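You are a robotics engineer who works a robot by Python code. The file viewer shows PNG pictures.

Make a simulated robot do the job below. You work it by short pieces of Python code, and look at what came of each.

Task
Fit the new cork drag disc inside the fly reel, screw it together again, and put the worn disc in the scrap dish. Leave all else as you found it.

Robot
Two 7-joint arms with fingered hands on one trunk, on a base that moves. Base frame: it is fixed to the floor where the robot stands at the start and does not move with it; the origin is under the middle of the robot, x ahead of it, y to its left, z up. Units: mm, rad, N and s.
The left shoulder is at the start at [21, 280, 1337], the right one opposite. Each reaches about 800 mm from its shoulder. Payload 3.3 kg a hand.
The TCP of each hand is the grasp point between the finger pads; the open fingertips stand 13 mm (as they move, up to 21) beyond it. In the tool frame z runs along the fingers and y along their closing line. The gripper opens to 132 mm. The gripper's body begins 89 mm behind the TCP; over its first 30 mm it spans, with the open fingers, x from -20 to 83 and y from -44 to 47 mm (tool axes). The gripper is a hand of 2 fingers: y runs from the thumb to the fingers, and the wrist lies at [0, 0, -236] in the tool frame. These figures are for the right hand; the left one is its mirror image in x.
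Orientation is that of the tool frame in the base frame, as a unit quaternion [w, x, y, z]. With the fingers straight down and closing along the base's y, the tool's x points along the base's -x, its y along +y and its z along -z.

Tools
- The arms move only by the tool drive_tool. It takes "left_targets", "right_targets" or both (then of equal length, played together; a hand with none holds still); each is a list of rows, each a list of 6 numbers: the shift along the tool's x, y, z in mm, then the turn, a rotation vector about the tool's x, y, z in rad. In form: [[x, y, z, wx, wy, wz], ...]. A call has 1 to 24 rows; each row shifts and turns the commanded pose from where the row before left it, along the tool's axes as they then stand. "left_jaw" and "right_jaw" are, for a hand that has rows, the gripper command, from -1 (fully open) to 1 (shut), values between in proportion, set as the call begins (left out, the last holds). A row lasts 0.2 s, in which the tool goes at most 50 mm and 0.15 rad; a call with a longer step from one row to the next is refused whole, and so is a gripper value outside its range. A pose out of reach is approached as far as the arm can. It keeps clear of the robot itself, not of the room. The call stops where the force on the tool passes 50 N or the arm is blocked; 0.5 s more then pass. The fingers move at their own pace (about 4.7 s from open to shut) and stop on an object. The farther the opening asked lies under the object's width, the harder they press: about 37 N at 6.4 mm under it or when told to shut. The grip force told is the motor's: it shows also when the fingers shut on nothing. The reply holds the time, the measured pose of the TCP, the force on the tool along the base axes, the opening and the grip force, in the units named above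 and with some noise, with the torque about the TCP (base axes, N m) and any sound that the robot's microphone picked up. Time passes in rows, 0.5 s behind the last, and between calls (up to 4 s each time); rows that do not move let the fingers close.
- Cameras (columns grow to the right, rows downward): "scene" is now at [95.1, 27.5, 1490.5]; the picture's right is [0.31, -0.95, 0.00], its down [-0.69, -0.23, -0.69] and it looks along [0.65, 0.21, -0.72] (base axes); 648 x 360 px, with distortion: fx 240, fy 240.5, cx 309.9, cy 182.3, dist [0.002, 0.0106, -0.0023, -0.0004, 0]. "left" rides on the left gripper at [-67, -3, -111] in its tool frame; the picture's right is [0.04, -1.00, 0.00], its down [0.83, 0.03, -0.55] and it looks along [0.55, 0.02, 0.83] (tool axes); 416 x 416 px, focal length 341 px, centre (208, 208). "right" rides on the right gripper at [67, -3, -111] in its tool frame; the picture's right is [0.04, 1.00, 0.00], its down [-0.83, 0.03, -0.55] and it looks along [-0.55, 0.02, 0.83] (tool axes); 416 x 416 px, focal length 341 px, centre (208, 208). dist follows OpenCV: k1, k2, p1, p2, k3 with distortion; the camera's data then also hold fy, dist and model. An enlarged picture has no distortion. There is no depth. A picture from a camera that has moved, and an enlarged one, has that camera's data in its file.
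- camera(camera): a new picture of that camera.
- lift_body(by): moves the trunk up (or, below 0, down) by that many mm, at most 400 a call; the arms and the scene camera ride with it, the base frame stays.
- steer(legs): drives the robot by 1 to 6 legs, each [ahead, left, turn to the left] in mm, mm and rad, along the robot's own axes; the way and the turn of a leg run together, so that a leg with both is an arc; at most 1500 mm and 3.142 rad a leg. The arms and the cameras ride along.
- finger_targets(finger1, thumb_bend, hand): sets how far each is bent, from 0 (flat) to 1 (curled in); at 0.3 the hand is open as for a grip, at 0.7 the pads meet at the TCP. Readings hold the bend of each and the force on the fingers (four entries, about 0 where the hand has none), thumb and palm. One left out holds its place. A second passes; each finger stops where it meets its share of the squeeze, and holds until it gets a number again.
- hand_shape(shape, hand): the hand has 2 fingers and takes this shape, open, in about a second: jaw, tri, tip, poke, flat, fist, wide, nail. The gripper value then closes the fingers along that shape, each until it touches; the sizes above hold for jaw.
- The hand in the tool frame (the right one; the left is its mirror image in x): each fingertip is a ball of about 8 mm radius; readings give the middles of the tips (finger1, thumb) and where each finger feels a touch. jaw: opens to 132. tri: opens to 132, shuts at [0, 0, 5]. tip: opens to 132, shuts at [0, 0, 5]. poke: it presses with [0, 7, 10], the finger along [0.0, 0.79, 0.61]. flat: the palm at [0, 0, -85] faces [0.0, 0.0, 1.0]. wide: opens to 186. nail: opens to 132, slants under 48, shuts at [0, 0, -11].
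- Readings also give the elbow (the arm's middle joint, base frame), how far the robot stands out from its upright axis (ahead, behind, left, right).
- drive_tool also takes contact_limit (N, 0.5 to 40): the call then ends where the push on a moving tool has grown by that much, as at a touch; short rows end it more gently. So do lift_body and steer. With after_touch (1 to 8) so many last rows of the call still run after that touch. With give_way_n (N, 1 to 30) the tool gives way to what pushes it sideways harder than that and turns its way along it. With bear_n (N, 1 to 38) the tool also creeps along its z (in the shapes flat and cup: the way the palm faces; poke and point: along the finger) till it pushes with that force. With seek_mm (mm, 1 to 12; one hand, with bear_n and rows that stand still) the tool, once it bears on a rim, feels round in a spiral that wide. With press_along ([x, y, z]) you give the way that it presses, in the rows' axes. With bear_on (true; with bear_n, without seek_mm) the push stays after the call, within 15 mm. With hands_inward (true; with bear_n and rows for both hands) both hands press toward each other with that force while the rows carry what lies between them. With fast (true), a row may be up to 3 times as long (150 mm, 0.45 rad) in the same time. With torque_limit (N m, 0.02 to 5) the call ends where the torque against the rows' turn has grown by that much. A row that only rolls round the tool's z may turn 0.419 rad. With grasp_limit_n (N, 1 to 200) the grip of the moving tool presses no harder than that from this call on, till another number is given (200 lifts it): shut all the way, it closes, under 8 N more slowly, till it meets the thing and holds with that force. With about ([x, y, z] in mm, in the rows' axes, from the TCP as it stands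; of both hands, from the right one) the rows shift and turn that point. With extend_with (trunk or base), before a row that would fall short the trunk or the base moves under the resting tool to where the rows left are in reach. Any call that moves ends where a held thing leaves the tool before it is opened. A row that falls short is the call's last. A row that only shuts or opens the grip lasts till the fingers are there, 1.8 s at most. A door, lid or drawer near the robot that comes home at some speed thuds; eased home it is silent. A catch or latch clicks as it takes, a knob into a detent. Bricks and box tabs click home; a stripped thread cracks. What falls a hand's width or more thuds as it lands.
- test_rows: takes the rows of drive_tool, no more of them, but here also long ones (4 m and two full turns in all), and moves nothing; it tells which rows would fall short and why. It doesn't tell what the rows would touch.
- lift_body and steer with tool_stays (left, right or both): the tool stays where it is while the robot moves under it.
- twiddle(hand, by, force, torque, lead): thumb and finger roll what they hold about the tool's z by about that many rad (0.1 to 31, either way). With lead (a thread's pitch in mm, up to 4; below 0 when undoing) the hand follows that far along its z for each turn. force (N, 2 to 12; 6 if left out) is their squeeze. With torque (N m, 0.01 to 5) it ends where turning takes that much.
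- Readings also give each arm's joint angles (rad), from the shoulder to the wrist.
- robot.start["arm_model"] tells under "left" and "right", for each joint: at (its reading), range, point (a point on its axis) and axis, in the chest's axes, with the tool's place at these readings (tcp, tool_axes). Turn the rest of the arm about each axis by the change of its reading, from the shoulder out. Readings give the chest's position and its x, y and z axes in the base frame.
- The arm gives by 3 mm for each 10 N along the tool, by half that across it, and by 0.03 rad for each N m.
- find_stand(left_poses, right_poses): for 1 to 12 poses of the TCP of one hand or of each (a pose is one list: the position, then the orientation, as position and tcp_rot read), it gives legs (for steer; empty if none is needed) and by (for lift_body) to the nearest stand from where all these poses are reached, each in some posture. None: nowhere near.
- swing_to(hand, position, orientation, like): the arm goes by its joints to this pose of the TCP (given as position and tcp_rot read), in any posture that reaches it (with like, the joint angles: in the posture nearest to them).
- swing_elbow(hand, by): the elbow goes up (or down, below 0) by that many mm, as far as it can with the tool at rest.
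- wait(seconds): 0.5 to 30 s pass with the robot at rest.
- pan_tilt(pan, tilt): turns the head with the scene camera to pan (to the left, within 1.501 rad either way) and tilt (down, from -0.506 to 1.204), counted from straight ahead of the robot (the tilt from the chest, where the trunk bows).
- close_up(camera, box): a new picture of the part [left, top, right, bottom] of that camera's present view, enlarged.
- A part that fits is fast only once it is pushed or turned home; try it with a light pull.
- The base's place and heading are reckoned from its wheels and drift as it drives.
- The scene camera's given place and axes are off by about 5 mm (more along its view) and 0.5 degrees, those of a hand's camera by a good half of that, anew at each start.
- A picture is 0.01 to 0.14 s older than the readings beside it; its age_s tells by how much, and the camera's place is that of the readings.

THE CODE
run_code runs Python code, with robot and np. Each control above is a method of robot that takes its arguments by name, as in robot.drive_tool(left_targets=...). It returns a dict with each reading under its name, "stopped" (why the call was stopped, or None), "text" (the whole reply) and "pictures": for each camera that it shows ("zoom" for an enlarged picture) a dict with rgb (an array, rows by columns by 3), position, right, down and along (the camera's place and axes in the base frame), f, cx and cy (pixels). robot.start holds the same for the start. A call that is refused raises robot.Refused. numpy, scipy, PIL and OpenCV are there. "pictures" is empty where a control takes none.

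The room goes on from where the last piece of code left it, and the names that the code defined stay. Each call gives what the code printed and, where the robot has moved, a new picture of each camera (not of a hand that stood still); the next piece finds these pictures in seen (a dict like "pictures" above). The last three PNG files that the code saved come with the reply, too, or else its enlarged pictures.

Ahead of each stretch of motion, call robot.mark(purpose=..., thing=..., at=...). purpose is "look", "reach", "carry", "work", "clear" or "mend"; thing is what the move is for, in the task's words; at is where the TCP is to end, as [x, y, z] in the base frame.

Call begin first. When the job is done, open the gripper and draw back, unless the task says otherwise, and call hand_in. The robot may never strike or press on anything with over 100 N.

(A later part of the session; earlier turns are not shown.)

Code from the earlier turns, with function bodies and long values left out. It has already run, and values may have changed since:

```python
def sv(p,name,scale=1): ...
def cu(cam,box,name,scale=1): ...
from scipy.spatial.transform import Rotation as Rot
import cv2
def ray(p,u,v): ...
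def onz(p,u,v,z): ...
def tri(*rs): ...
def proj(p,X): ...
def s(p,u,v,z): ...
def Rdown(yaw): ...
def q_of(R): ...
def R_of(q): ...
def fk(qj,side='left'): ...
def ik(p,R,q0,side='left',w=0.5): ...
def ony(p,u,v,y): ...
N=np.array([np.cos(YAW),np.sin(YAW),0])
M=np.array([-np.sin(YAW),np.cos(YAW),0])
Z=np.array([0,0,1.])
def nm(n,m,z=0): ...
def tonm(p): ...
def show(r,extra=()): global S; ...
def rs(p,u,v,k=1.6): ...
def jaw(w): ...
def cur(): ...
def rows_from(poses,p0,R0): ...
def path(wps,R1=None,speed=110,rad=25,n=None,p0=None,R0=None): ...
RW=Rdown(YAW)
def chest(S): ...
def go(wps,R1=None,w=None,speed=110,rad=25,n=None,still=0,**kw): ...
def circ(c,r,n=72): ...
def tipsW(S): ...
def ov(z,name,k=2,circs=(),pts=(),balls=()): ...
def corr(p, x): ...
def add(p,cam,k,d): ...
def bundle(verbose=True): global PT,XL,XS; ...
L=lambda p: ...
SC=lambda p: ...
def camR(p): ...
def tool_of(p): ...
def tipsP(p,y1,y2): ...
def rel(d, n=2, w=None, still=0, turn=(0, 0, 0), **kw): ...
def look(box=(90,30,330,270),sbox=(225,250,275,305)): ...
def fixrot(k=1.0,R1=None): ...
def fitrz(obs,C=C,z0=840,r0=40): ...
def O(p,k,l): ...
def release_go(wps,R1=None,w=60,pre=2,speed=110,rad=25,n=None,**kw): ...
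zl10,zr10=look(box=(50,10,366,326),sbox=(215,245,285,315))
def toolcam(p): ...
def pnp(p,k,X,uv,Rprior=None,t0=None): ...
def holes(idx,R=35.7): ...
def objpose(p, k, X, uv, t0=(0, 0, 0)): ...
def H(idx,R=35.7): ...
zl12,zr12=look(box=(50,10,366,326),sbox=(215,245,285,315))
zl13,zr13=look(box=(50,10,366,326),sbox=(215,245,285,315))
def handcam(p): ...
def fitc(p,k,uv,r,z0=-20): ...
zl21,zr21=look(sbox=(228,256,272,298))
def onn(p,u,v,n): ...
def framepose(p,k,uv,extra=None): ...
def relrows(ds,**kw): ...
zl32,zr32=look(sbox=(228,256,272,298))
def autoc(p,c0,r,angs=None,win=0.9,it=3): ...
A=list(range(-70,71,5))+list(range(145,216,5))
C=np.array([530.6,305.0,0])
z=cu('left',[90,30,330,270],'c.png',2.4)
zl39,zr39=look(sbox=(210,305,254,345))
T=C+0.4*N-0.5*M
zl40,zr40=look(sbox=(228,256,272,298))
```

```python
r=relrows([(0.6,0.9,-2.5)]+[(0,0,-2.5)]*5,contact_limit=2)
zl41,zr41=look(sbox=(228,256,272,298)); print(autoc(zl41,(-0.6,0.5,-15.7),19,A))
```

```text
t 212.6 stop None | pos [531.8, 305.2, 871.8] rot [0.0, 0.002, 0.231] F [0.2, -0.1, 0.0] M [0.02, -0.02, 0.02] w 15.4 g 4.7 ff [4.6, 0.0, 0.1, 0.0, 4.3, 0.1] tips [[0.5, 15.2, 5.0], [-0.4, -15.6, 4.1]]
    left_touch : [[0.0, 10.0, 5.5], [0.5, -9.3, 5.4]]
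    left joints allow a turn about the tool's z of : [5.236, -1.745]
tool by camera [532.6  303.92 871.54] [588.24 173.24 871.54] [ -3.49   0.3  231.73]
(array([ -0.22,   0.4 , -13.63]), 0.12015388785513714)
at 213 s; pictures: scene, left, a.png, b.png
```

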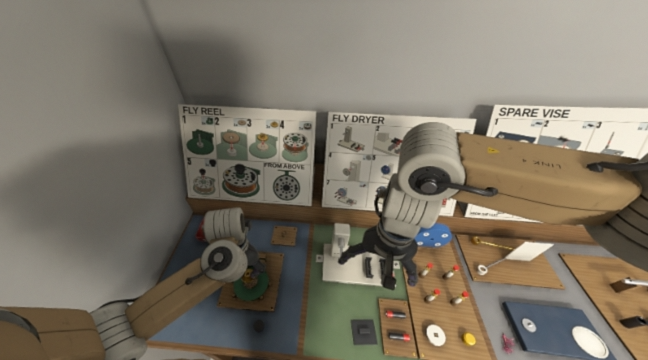

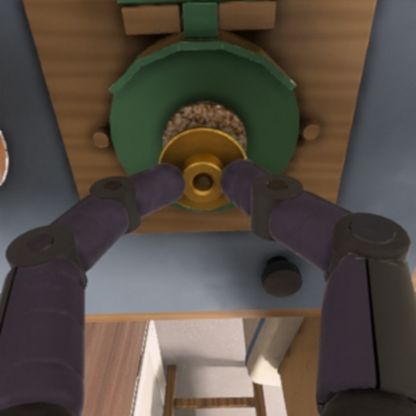

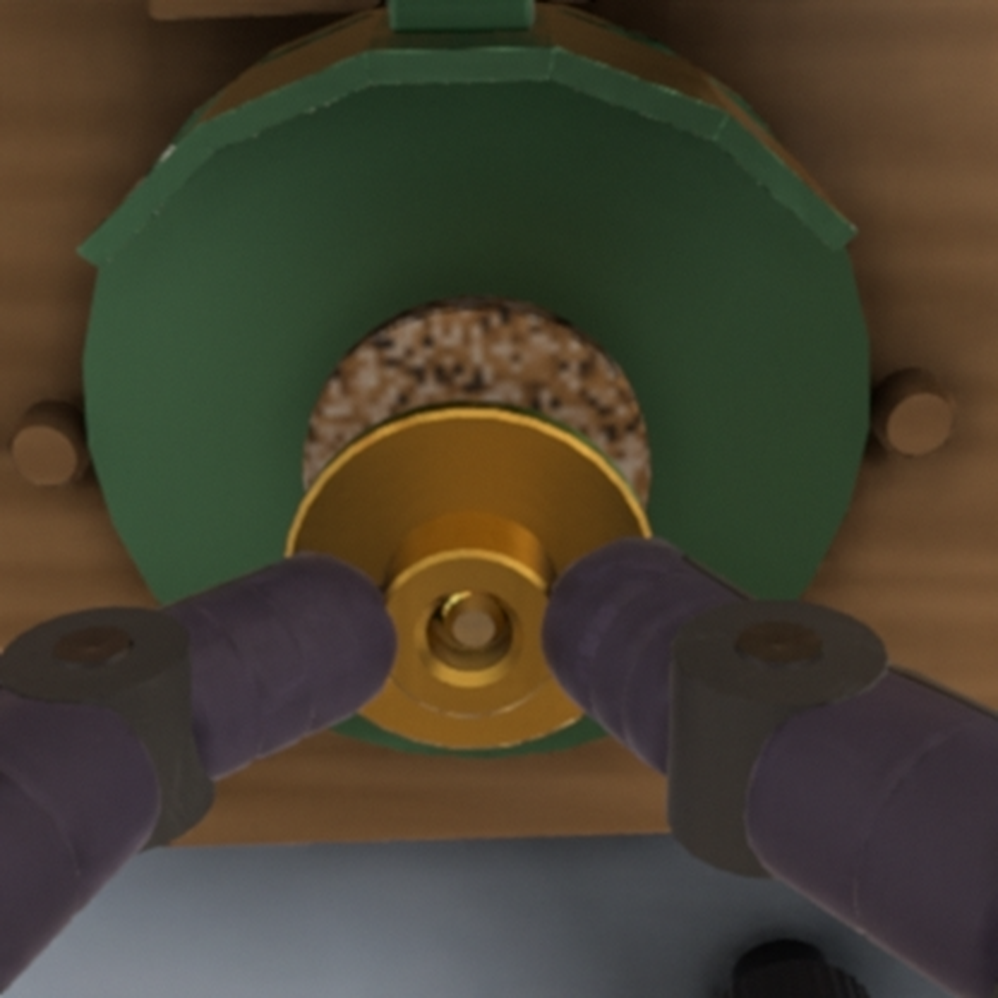

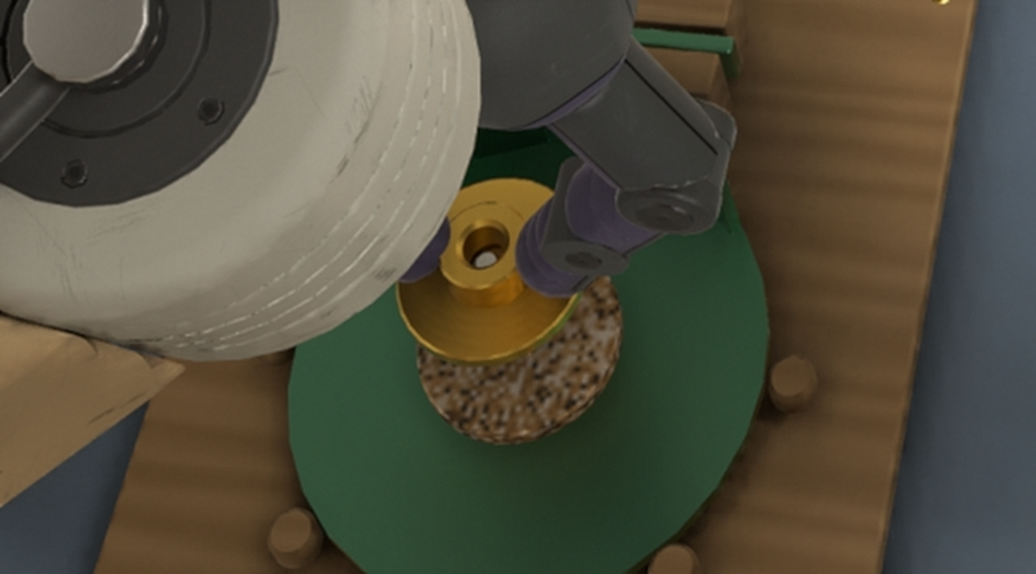

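```python
print(framepose(zl41,2.4,[(77,252),(192,129),(366,51),(555,47),(727,115),(858,232)]))
r=relrows([(-0.9,-0.2,-1.5)]+[(0,0,-3.6)]*6+[(0,0,-1.2)]*7,contact_limit=2.5)
zl42,zr42=look(sbox=(228,256,272,298)); print(autoc(zl42,(-0.6,0.5,-15.2),19,list(range(-70,71,5))+list(range(148,164,2))+list(range(197,213,2))))
```

```text
(array([  2.02,  -0.03, 872.48]), 25, np.float64(1.41))
t 215.6 stop stopped in row 13 (left hand): the force on the tool changed by as much as was asked; the commanded pose now lies on the row's line, as far along as the tool got | pos [530.5, 304.1, 845.1] rot [0.0, 0.0, 0.231] F [-0.4, 0.7, 0.4] M [0.02, 0.0, 0.03] w 15.1 g 4.9 ff [4.6, 0.0, 0.0, 0.0, 4.7, 0.0] tips [[0.5, 15.2, 5.0], [-0.4, -15.6, 4.1]]
    left_touch : [[0.4, 9.8, 4.4], [0.0, -7.6, 4.9]]
    left joints allow a turn about the tool's z of : [5.76, -2.094]
    stopped in row 13 (left hand) : the force on the tool changed by as much as was asked; the commanded pose now lies on the row's line, as far along as the tool got
tool by camera [531.72 303.7  844.95] [587.32 173.23 844.95] [ -2.5   -0.94 230.89]
(array([ -1.51,   0.04, -16.63]), 0.22383051819593547)
at 216 s; pictures: scene, left, a.png, b.png
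```

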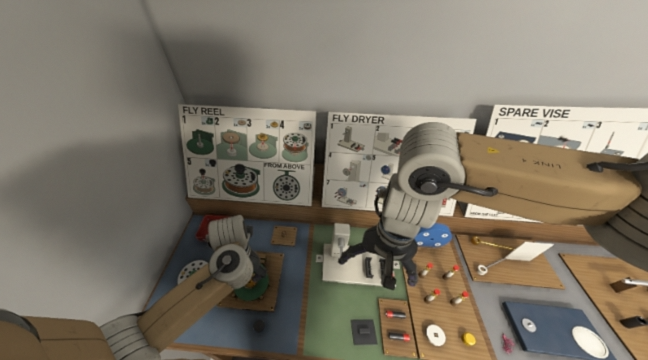

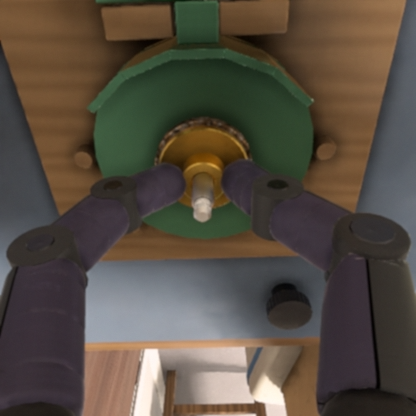

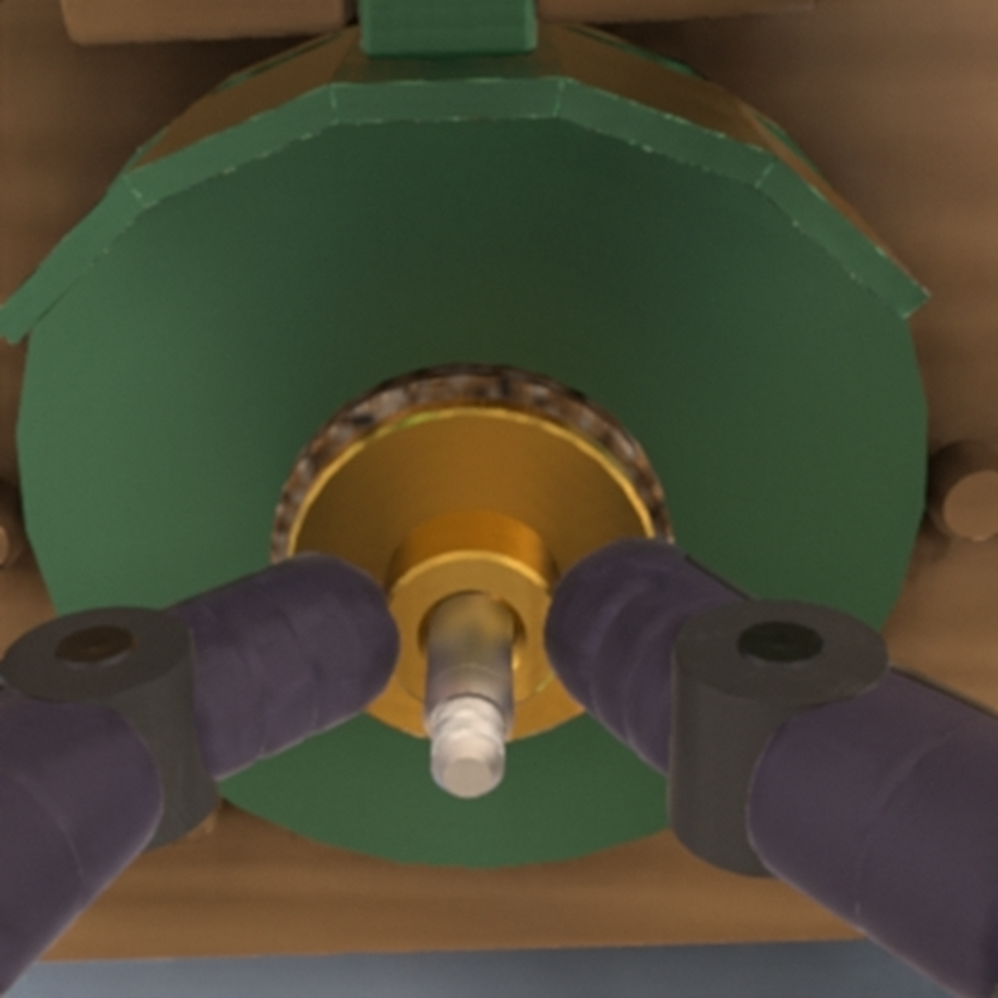

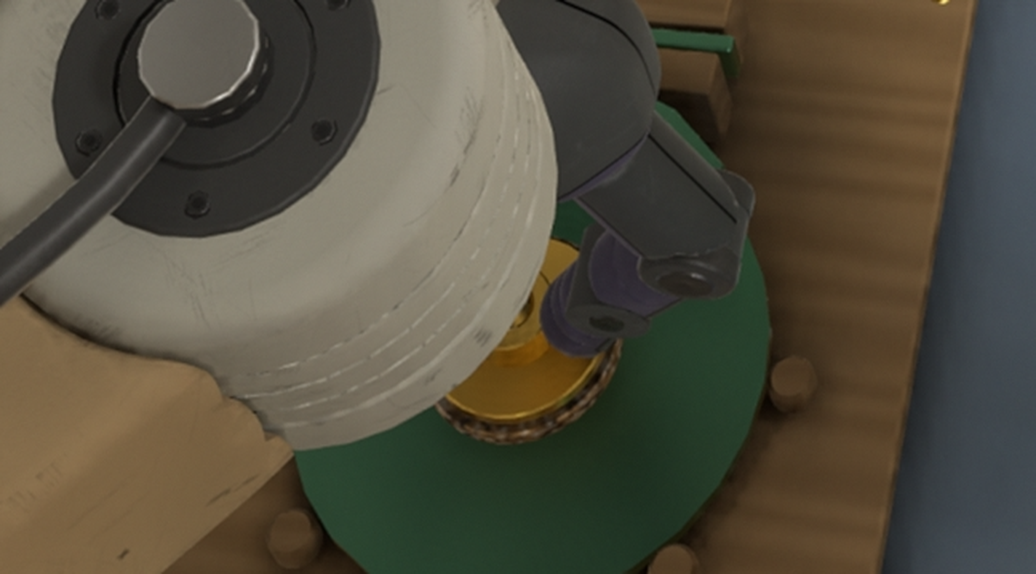

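```python
robot.mark(purpose='clear',thing='brass pressure plate',at=list(C+845*Z))
show(robot.drive_tool(left_targets=[[0.]*6],left_jaw=jaw(28)))
SPc=np.array([493.0,460.3,0])
robot.mark(purpose='reach',thing='spool',at=list(SPc+822*Z))
p,_=cur()
r=go([np.r_[p[:2],892],SPc+892*Z,SPc+842*Z],RW,w=108,rad=[20,25],n=12)
zl43,zr43=look(box=(50,10,366,326),sbox=(232,262,268,298))
```

```text
t 216.6 stop None | pos [530.4, 304.3, 845.2] rot [0.0, 0.0, 0.231] F [-0.5, 0.3, -0.3] M [0.01, -0.01, -0.03] w 28.0 g 0.0 ff [0.1, 0.0, 0.1, 0.0, 0.0, 0.0] tips [[0.0, 21.8, 4.9], [-0.9, -23.0, 5.4]]
    left_mean force : [-0.35, 0.1, 0.18]
    right_mean force : [-0.02, -0.17, 0.17]
    left joints allow a turn about the tool's z of : [5.76, -2.094]
t 219.4 stop None | pos [492.6, 459.3, 842.3] rot [-0.002, -0.002, 0.231] F [-0.8, 0.0, 0.4] M [0.0, 0.0, 0.01] w 105.0 g 0.1 ff [0.1, 0.0, 0.1, 0.0, 0.0, 0.1] tips [[-0.5, 61.2, 6.6], [0.3, -62.1, 5.0]]
    left_joint angles : [-0.033, 0.133, 0.161, 1.656, 1.121, -1.726, 0.529]
    left joints allow a turn about the tool's z of : [5.236, -2.618]
tool by camera [493.37 459.81 840.68] [585.92 333.98 840.68] [ -6.17  -3.81 229.6 ]
at 219 s; pictures: scene, left, a.png, b.png
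```

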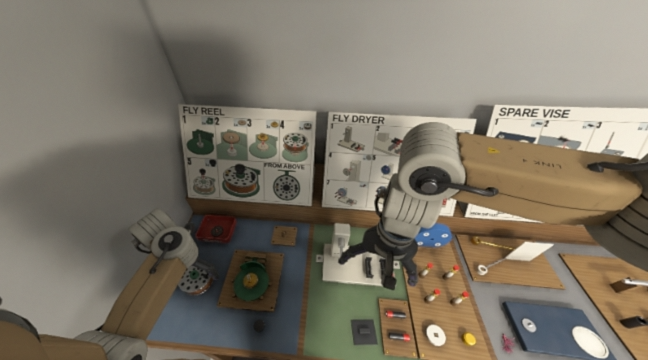

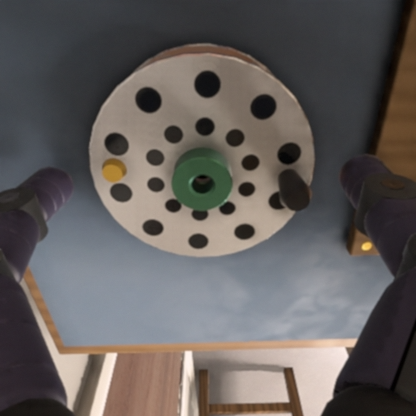

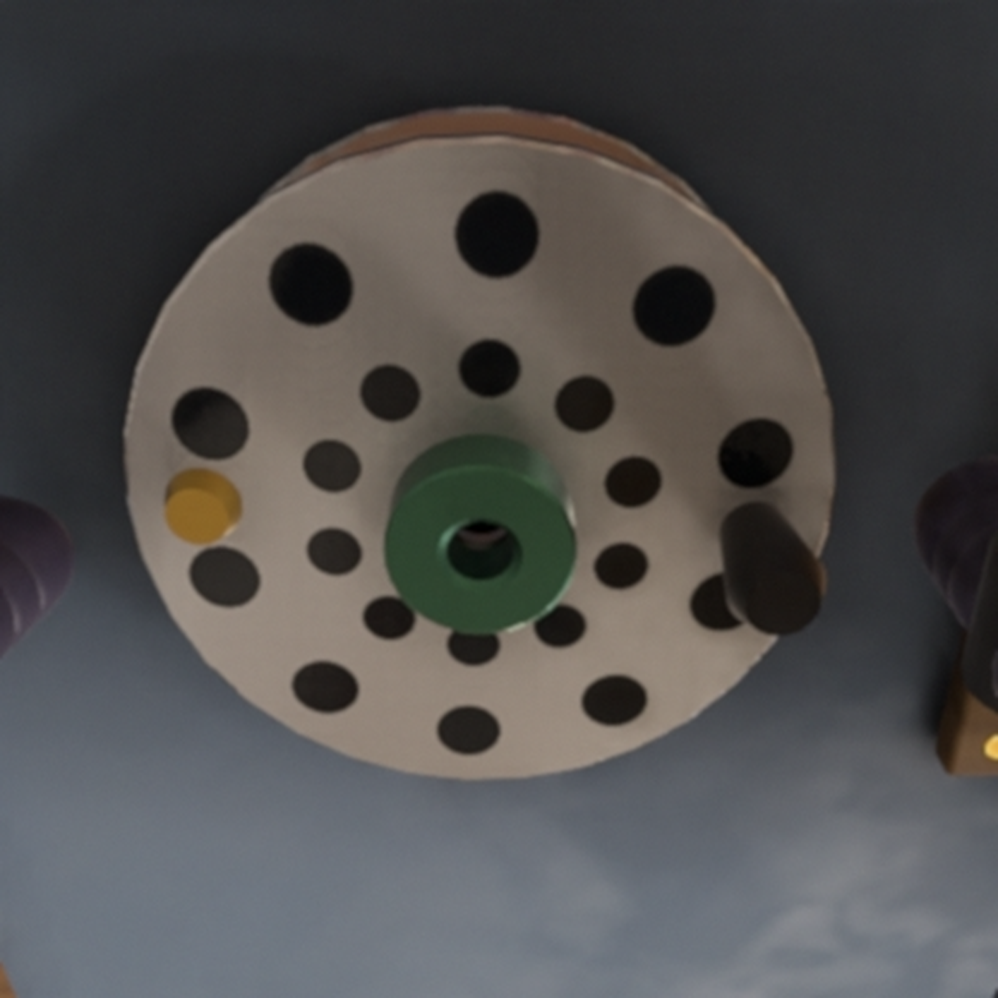

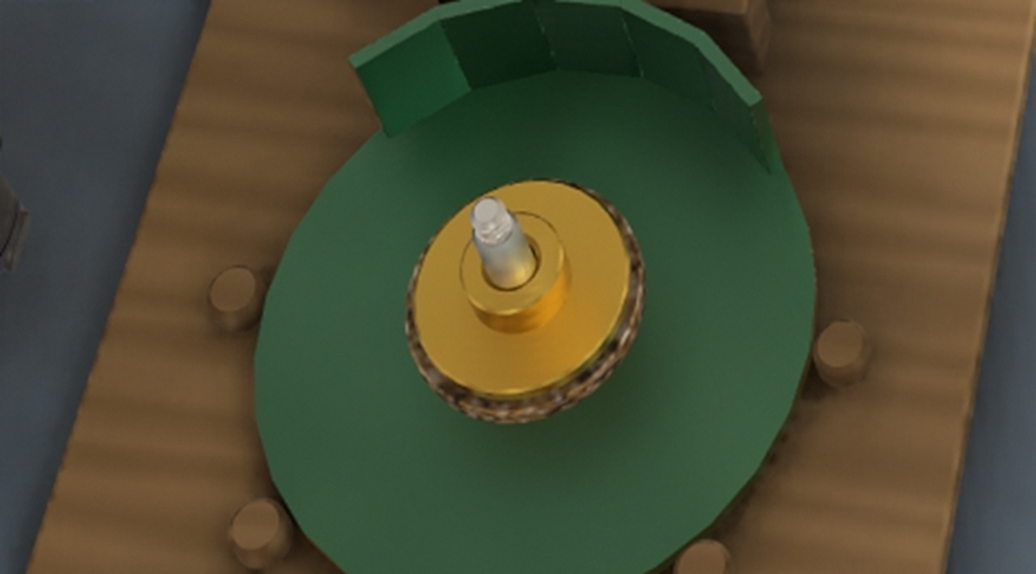

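```python
op=objpose(zl43,2.4,H([0,1,2,3,4,5,6,8,9]),[(497,234),(311,284),(210,423),(225,576),(325,686),(468,729),(614,699),(755,453),(674,305)]); print(op)
c=op[0]
r=rel((c[0]-0.2,c[1]-0.3,c[2]-9.2),n=4,w=98)
r=show(robot.drive_tool(left_targets=[[0.]*6]*2,left_jaw=1.0,grasp_limit_n=12))
zl44,zr44=look(box=(50,10,366,326),sbox=(165,250,235,305))
def autoholes(p,t,rv,idx=(0,1,2,4,5,6,9)):
    q=handcam(p); g=p['rgb'].astype(float).mean(2); uv=proj(q,Rot.from_rotvec(np.array(rv)/1000).apply(H(idx))+t); out=[]
    yy,xx=np.mgrid[:g.shape[0],:g.shape[1]]
    for u,v in uv:
        d=np.hypot(xx+.5-u,yy+.5-v); th=(np.median(g[d<7])+np.percentile(g[(d>22)&(d<28)],70))/2
        m=((g<th)&(d<30)).astype(np.uint8); m=cv2.morphologyEx(m,cv2.MORPH_OPEN,np.ones((3,3),np.uint8)); n_,lab=cv2.connectedComponents(m); mm=lab==lab[int(v),int(u)]
        out.append((xx[mm].mean()+.5,yy[mm].mean()+.5))
    return objpose(p,2.4,H(idx),np.array(out)*2.4)
print(autoholes(zl44,(0.3,0.3,9.2),(0,0,-110)))
```

```text
(array([  0.6 ,   0.78, -11.17]), array([   3.46,   -8.85, -109.48]), np.float64(0.215656719305302))
t 220.7 stop None | pos [493.7, 460.1, 821.5] rot [0.0, -0.004, 0.231] F [-0.3, -0.2, 0.2] M [0.01, 0.02, 0.02] w 98.8 g 0.1 ff [0.0, 0.0, 0.0, 0.0, 0.0, 0.0] tips [[0.1, 57.2, 5.7], [0.2, -57.2, 5.8]]
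    left joints allow a turn about the tool's z of : [5.411, -2.793]
t 222.4 stop None | pos [493.6, 459.9, 821.1] rot [-0.002, -0.002, 0.233] F [0.5, -0.3, -0.8] M [-0.01, -0.01, -0.01] w 79.1 g 12.1 ff [12.8, 0.1, 0.0, 0.0, 12.8, 0.1] tips [[-0.9, 47.7, 5.0], [-0.4, -48.4, 4.8]]
    left_mean force : [-0.13, -0.18, -0.01]
    left_touch : [[0.2, 44.3, -2.5], [0.5, -44.0, -5.7]]
    right_mean force : [-0.16, 0.22, -0.04]
    left joints allow a turn about the tool's z of : [5.411, -2.793]
tool by camera [494.62 461.07 820.46] [587.42 334.92 820.46] [ -2.29  -0.84 231.6 ]
(array([-0.57,  0.96, 10.  ]), array([  -0.51,   -6.6 , -119.71]), np.float64(0.29338160746519326))
at 222 s; pictures: scene, left, a.png, b.png
```

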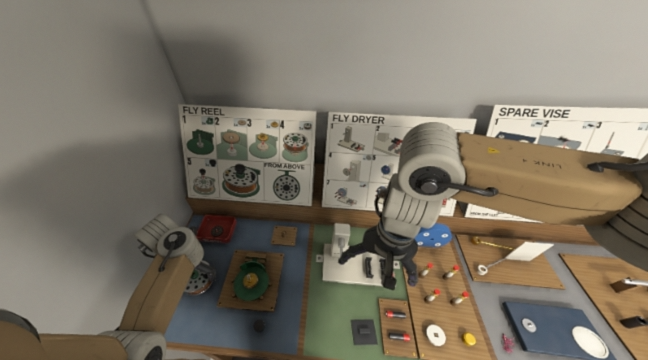

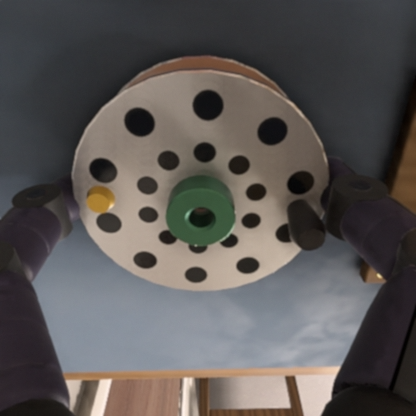

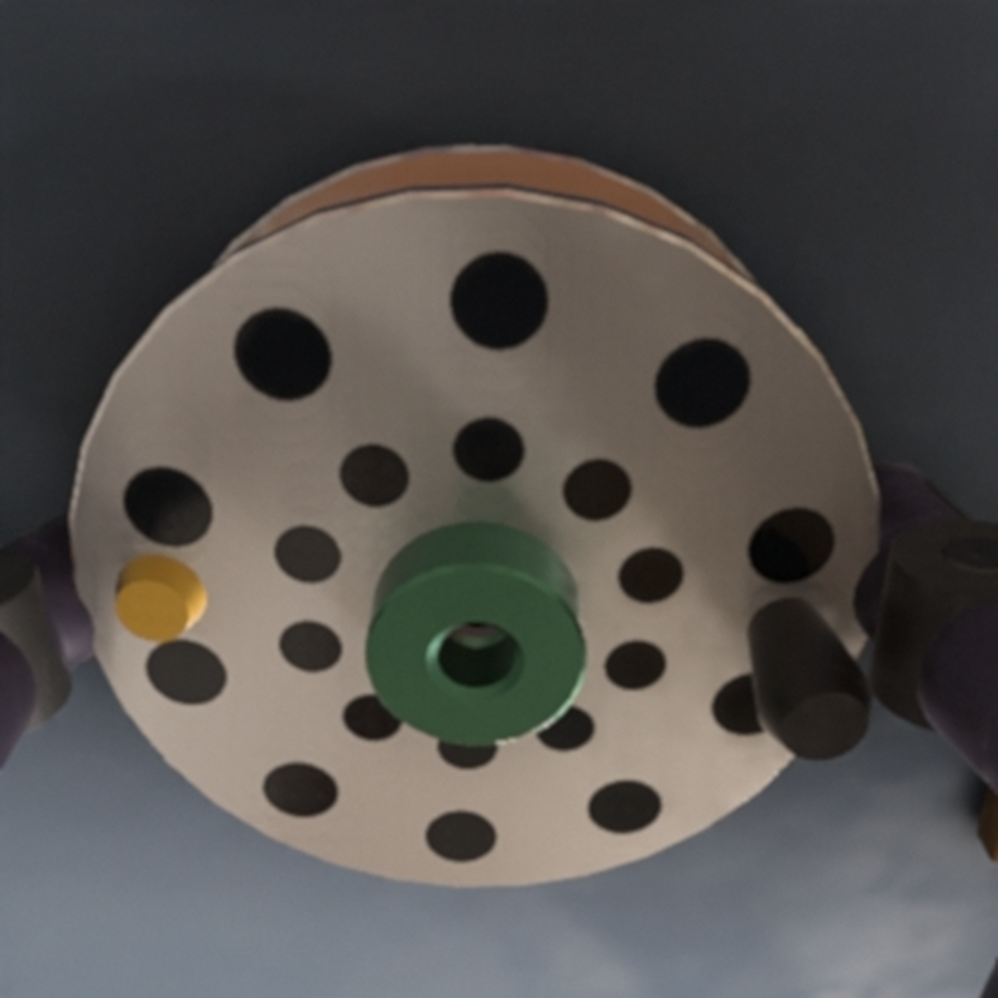

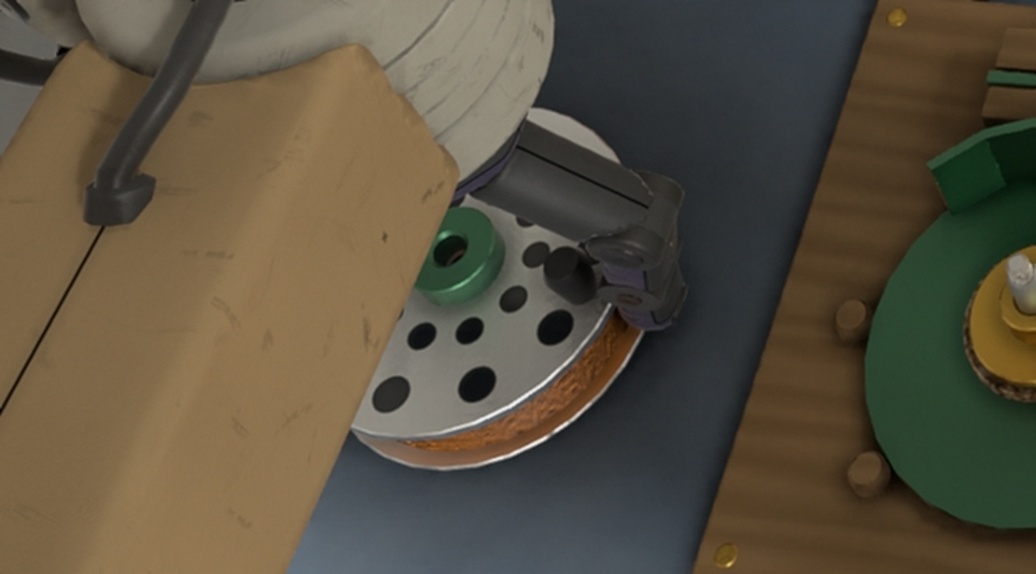

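```python
C=np.array([530.7,304.6,0])
T=C+0.5*N-0.9*M
robot.mark(purpose='carry',thing='spool (onto the spindle)',at=list(T+835*Z))
p,_=cur()
r=go([np.r_[p[:2],899],T+899*Z,T+889*Z],RW,rad=[30,6],n=13)
zl45,zr45=look(box=(50,10,366,326),sbox=(215,245,285,315)); print(autoholes(zl45,(-0.6,1,10),(0,0,-120)))
zl45b=cu('left',[90,10,330,250],'c.png',2.4)
```

```text
t 225.4 stop None | pos [529.7, 305.4, 889.5] rot [0.004, 0.002, 0.233] F [-0.4, -0.4, -1.5] M [0.01, -0.01, -0.03] w 78.6 g 11.4 ff [13.2, 0.0, 0.1, 0.1, 13.1, 0.0] tips [[-0.9, 47.7, 5.0], [-0.1, -47.7, 4.2]]
    left_touch : [[0.1, 45.1, -1.5], [-0.3, -44.3, -6.7]]
    left_joint angles : [0.077, 0.298, -0.56, 1.873, 0.969, -1.922, 1.426]
    left joints allow a turn about the tool's z of : [5.061, -1.745]
tool by camera [532.   305.12 889.17] [587.93 174.55 889.17] [  0.78   2.58 232.37]
(array([-0.6 ,  1.24, 10.13]), array([  -2.04,   -5.77, -120.42]), np.float64(0.3060215723935644))
at 225 s; pictures: scene, left, a.png, b.png, c.png
```

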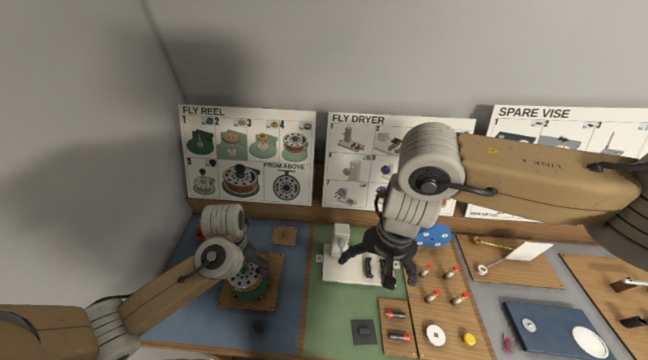

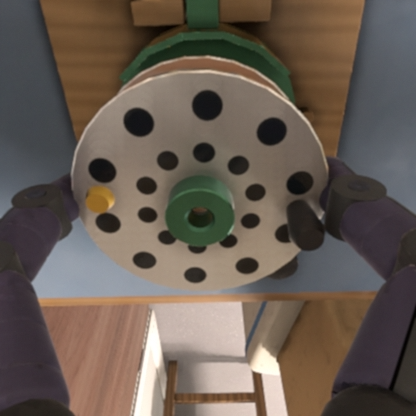

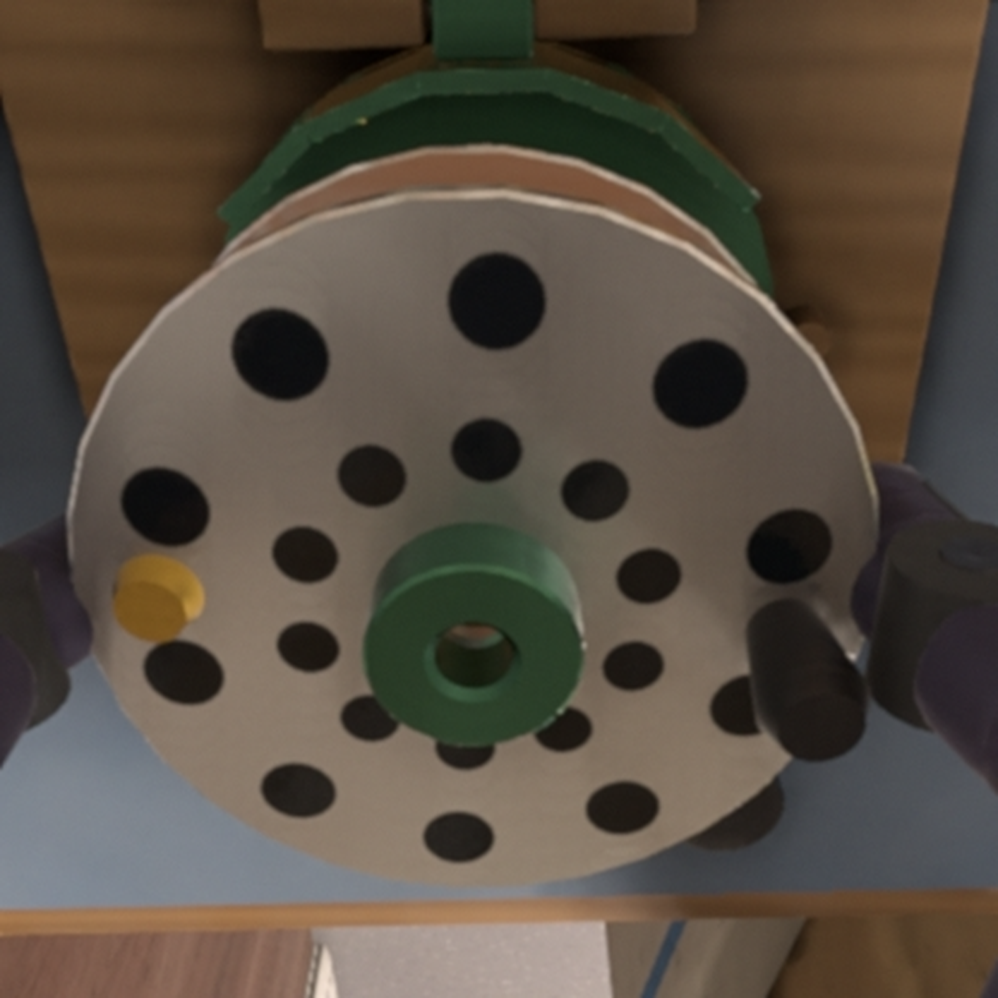

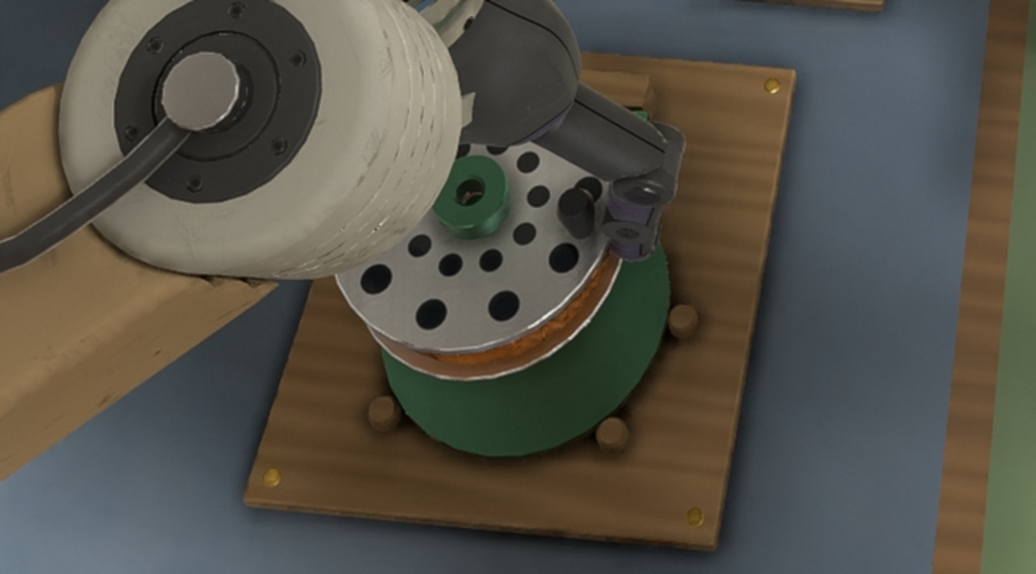

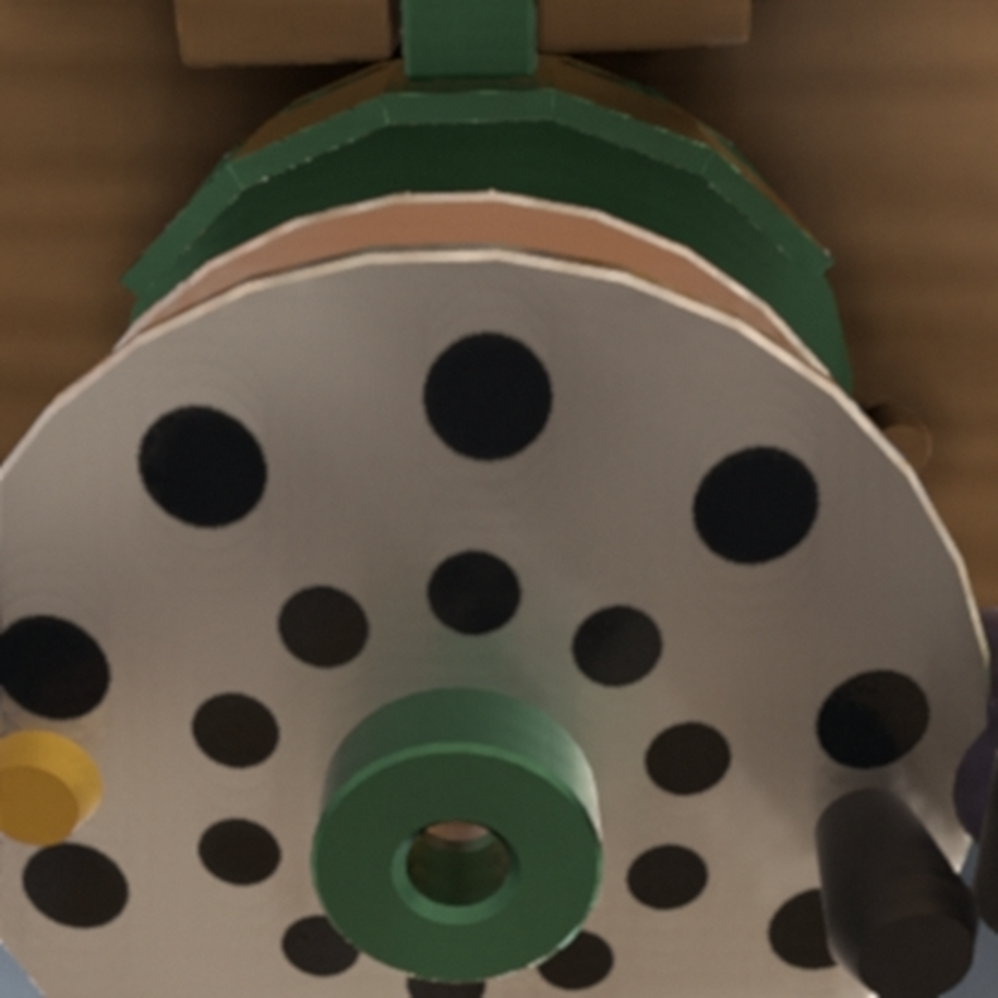

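```python
print('45',framepose(zl45b,2.4,[(121,279),(223,163),(381,96),(557,89),(715,151),(832,260)]),tonm(tool_of(zl45)[0]))
print('12',framepose(zl12,2.4,[(92,319),(198,203),(371,126),(562,122),(736,190),(859,305)]),'spool in hand (1.05,0.76)')
print('10',framepose(zl10,2.4,[(155,254),(246,155),(385,95),(534,91),(674,144),(778,238)]),'spool in hand (0.13,1.73)')
print('13',framepose(zl13,2.4,[(230,194),(305,108),(421,58),(550,54),(666,98),(753,184)]))
print('42',framepose(zl42,2.4,[None,(124,177),(331,84),(566,78),(776,156),(931,296)]))
```

```text
45 (array([  0.6 ,   0.56, 889.18]), 22, np.float64(1.77)) [587.93 174.55 889.17]
12 (array([ -0.8 ,  -0.4 , 836.24]), 28, np.float64(1.78)) spool in hand (1.05,0.76)
10 (array([  0.2 ,  -1.76, 865.82]), 25, np.float64(0.97)) spool in hand (0.13,1.73)
13 (array([ -0.66,   0.91, 895.43]), 27, np.float64(1.48))
42 (array([  0.45,  -0.26, 844.56]), 21, np.float64(0.95))
at 225 s; pictures: none, as the robot has not moved
```

```python
r=relrows([(-0.3,-0.8,-5),(-0.3,-0.7,-7),(0,0,-6),(0,0,-4)],contact_limit=3)
zl46,zr46=look(box=(90,10,330,250),sbox=(215,245,285,315))
```

```text
t 226.7 stop None | pos [530.8, 302.5, 866.7] rot [0.002, 0.002, 0.233] F [-0.1, 0.0, -1.3] M [-0.02, 0.0, -0.02] w 78.6 g 11.5 ff [13.2, 0.0, 0.0, 0.0, 13.1, 0.1] tips [[-0.9, 47.7, 5.0], [-0.1, -47.7, 4.2]]
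    left_touch : [[0.1, 45.2, -1.9], [0.2, -43.8, -5.9]]
    left joints allow a turn about the tool's z of : [5.236, -1.92]
tool by camera [529.88 302.45 866.03] [585.24 172.44 866.03] [  1.69  -1.02 231.16]
at 227 s; pictures: scene, left, a.png, b.png
```

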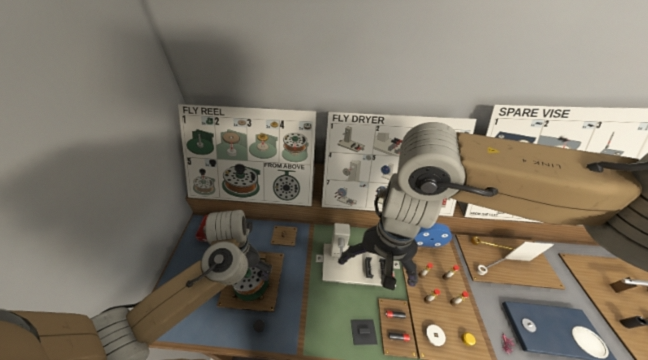

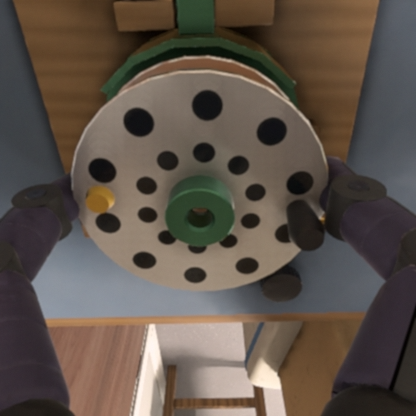

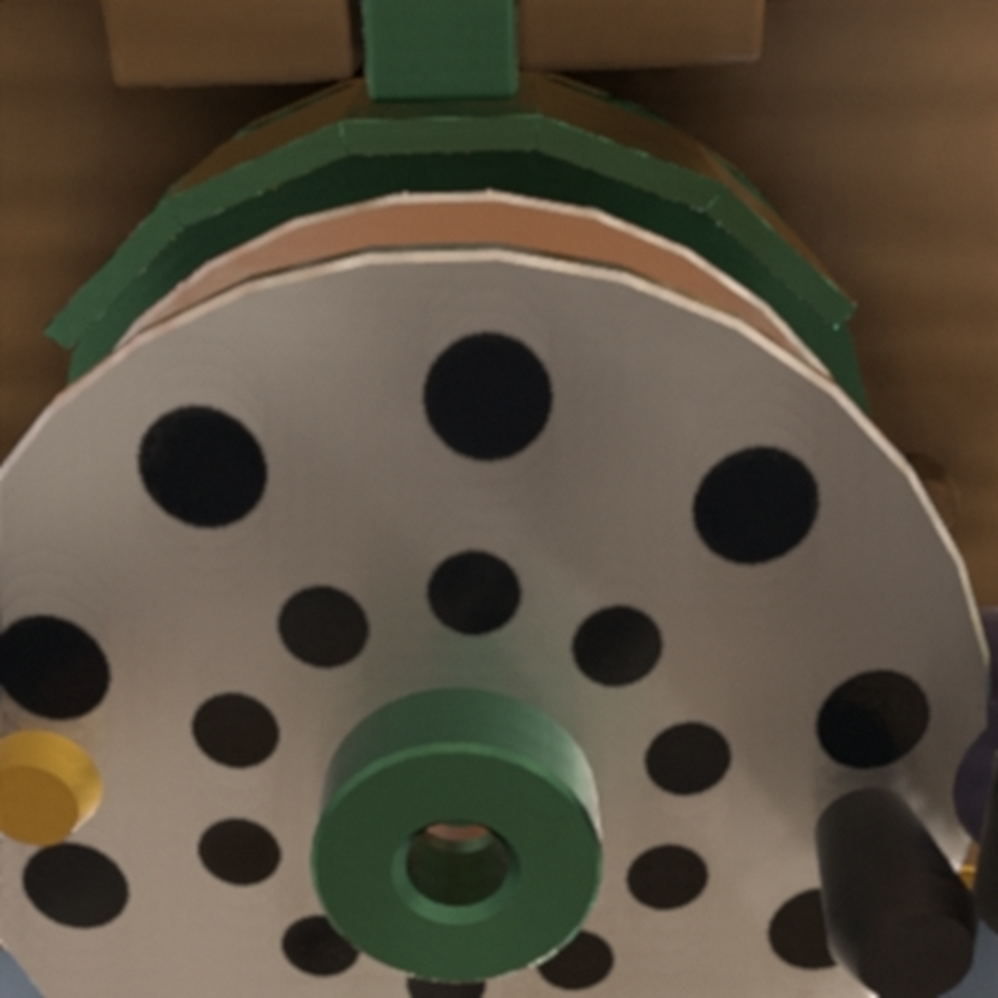

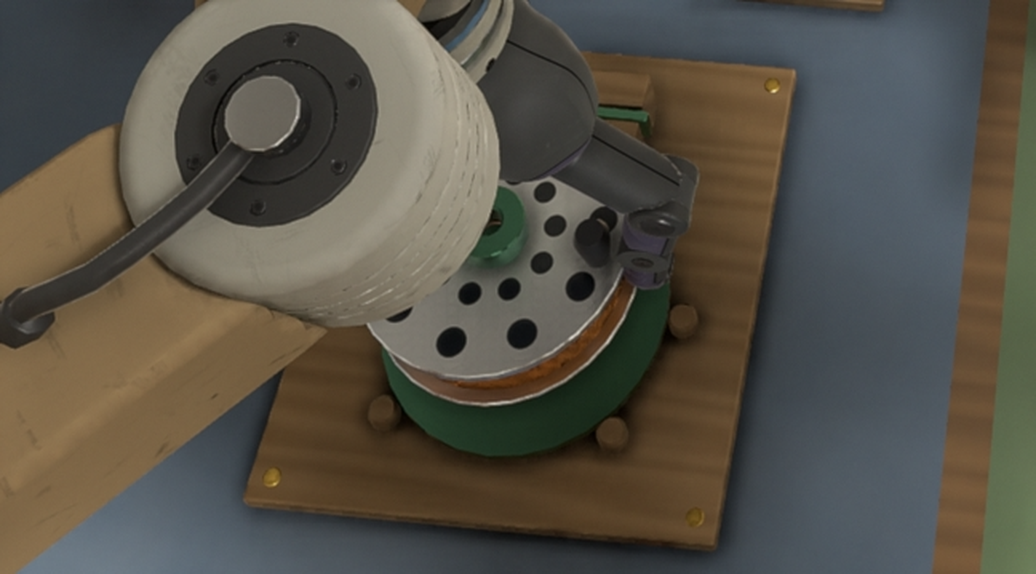

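```python
fp=framepose(zl46,2.4,[(43,332),(160,203),(339,122),(538,115),(718,183),(857,308)]); print(fp)
d=np.array([0.25,0.05])-(fp[0][:2]+[-0.5,1.24]); print(d); assert np.abs(d).max()<1.8
r=relrows([(d[0]*0.8,d[1],-2.5)]+[(0,0,-2.5)]*6,contact_limit=3)
zl47,zr47=look(box=(50,10,366,326),sbox=(215,245,285,315)); print(autoholes(zl47,(-0.6,1,10),(0,0,-120)))
```

```text
(array([  0.04,  -1.61, 866.87]), 18, np.float64(1.29))
[0.71 0.42]
t 228.6 stop None | pos [531.3, 303.5, 849.2] rot [0.002, 0.002, 0.233] F [0.9, 0.4, -0.5] M [-0.03, -0.03, -0.01] w 78.6 g 11.7 ff [13.2, 0.0, 0.0, 0.0, 13.2, 0.0] tips [[-0.9, 47.7, 5.0], [-0.1, -47.7, 4.2]]
    left_touch : [[-0.3, 45.1, -1.8], [-0.2, -43.9, -5.9]]
    left joints allow a turn about the tool's z of : [5.585, -1.92]
tool by camera [531.16 302.9  848.95] [586.6  172.59 848.95] [  0.54  -0.71 231.36]
(array([-0.6 ,  1.23, 10.13]), array([  -1.88,   -5.88, -120.31]), np.float64(0.3375585418278667))
at 229 s; pictures: scene, left, a.png, b.png
```

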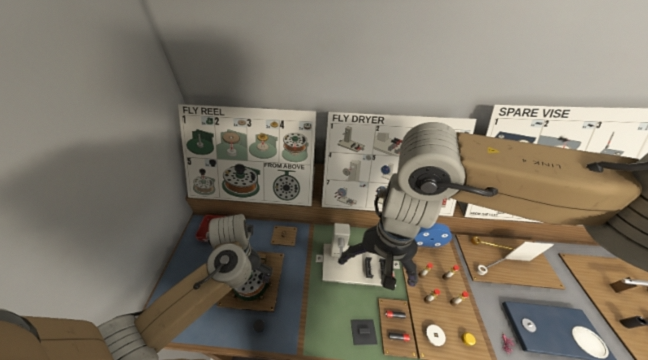

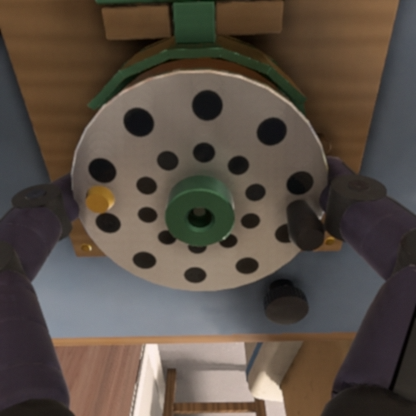

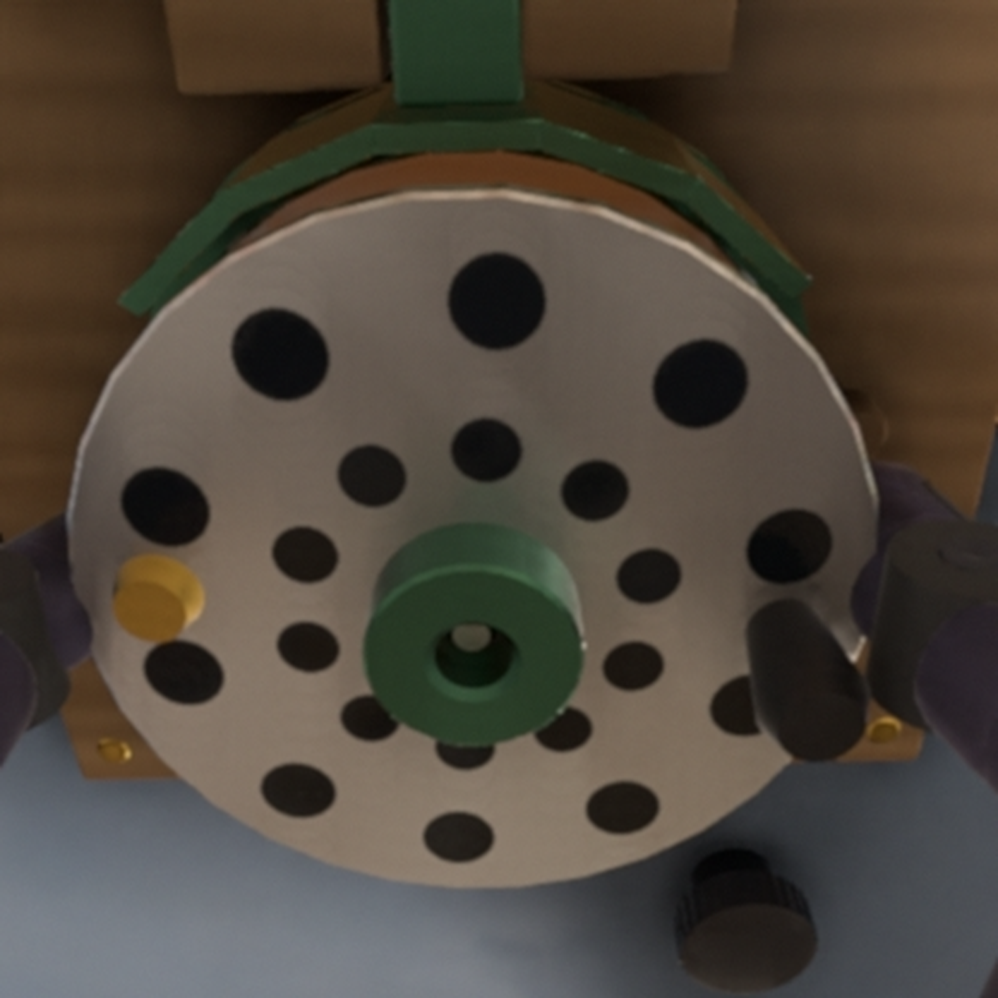

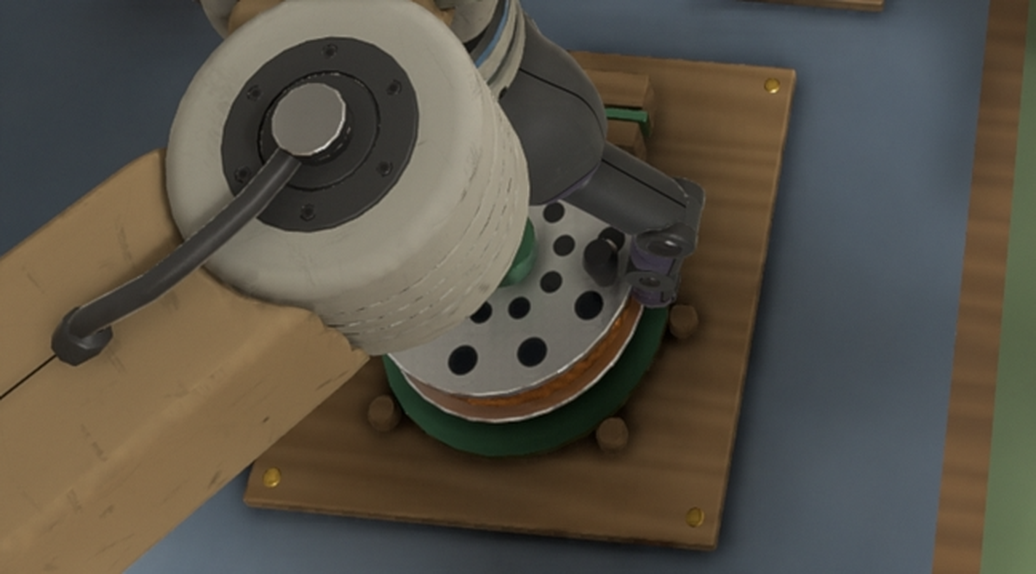

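```python
r=relrows([(0,0.2,-2.5)]+[(0,0,-2.8)]*3+[(0,0,-1.2)]*7,contact_limit=3.5)
zl48,zr48=look(box=(50,10,366,326),sbox=(215,245,285,315)); print(autoholes(zl48,(-0.6,1,10),(0,0,-120)))
```

```text
t 231.4 stop stopped in row 11 (left hand): the force on the tool changed by as much as was asked; the commanded pose now lies on the row's line, as far along as the tool got | pos [531.6, 303.9, 832.8] rot [0.004, 0.002, 0.233] F [-0.4, -1.0, -0.3] M [0.01, 0.02, 0.04] w 76.8 g 11.6 ff [12.3, 0.1, 0.0, 0.0, 12.8, 0.1] tips [[-0.3, 46.2, 5.7], [-0.4, -46.0, 4.6]]
    left_touch : [[0.2, 43.9, -2.2], [0.6, -43.6, -10.9]]
    left joints allow a turn about the tool's z of : [5.76, -2.094]
    stopped in row 11 (left hand) : the force on the tool changed by as much as was asked; the commanded pose now lies on the row's line, as far along as the tool got
tool by camera [532.43 303.07 830.16] [587.87 172.46 830.16] [  1.95  -0.45 232.72]
(array([-1.05,  1.6 , 13.08]), array([ -45.93,   -6.2 , -135.22]), np.float64(0.36242063087769016))
at 231 s; pictures: scene, left, a.png, b.png
```

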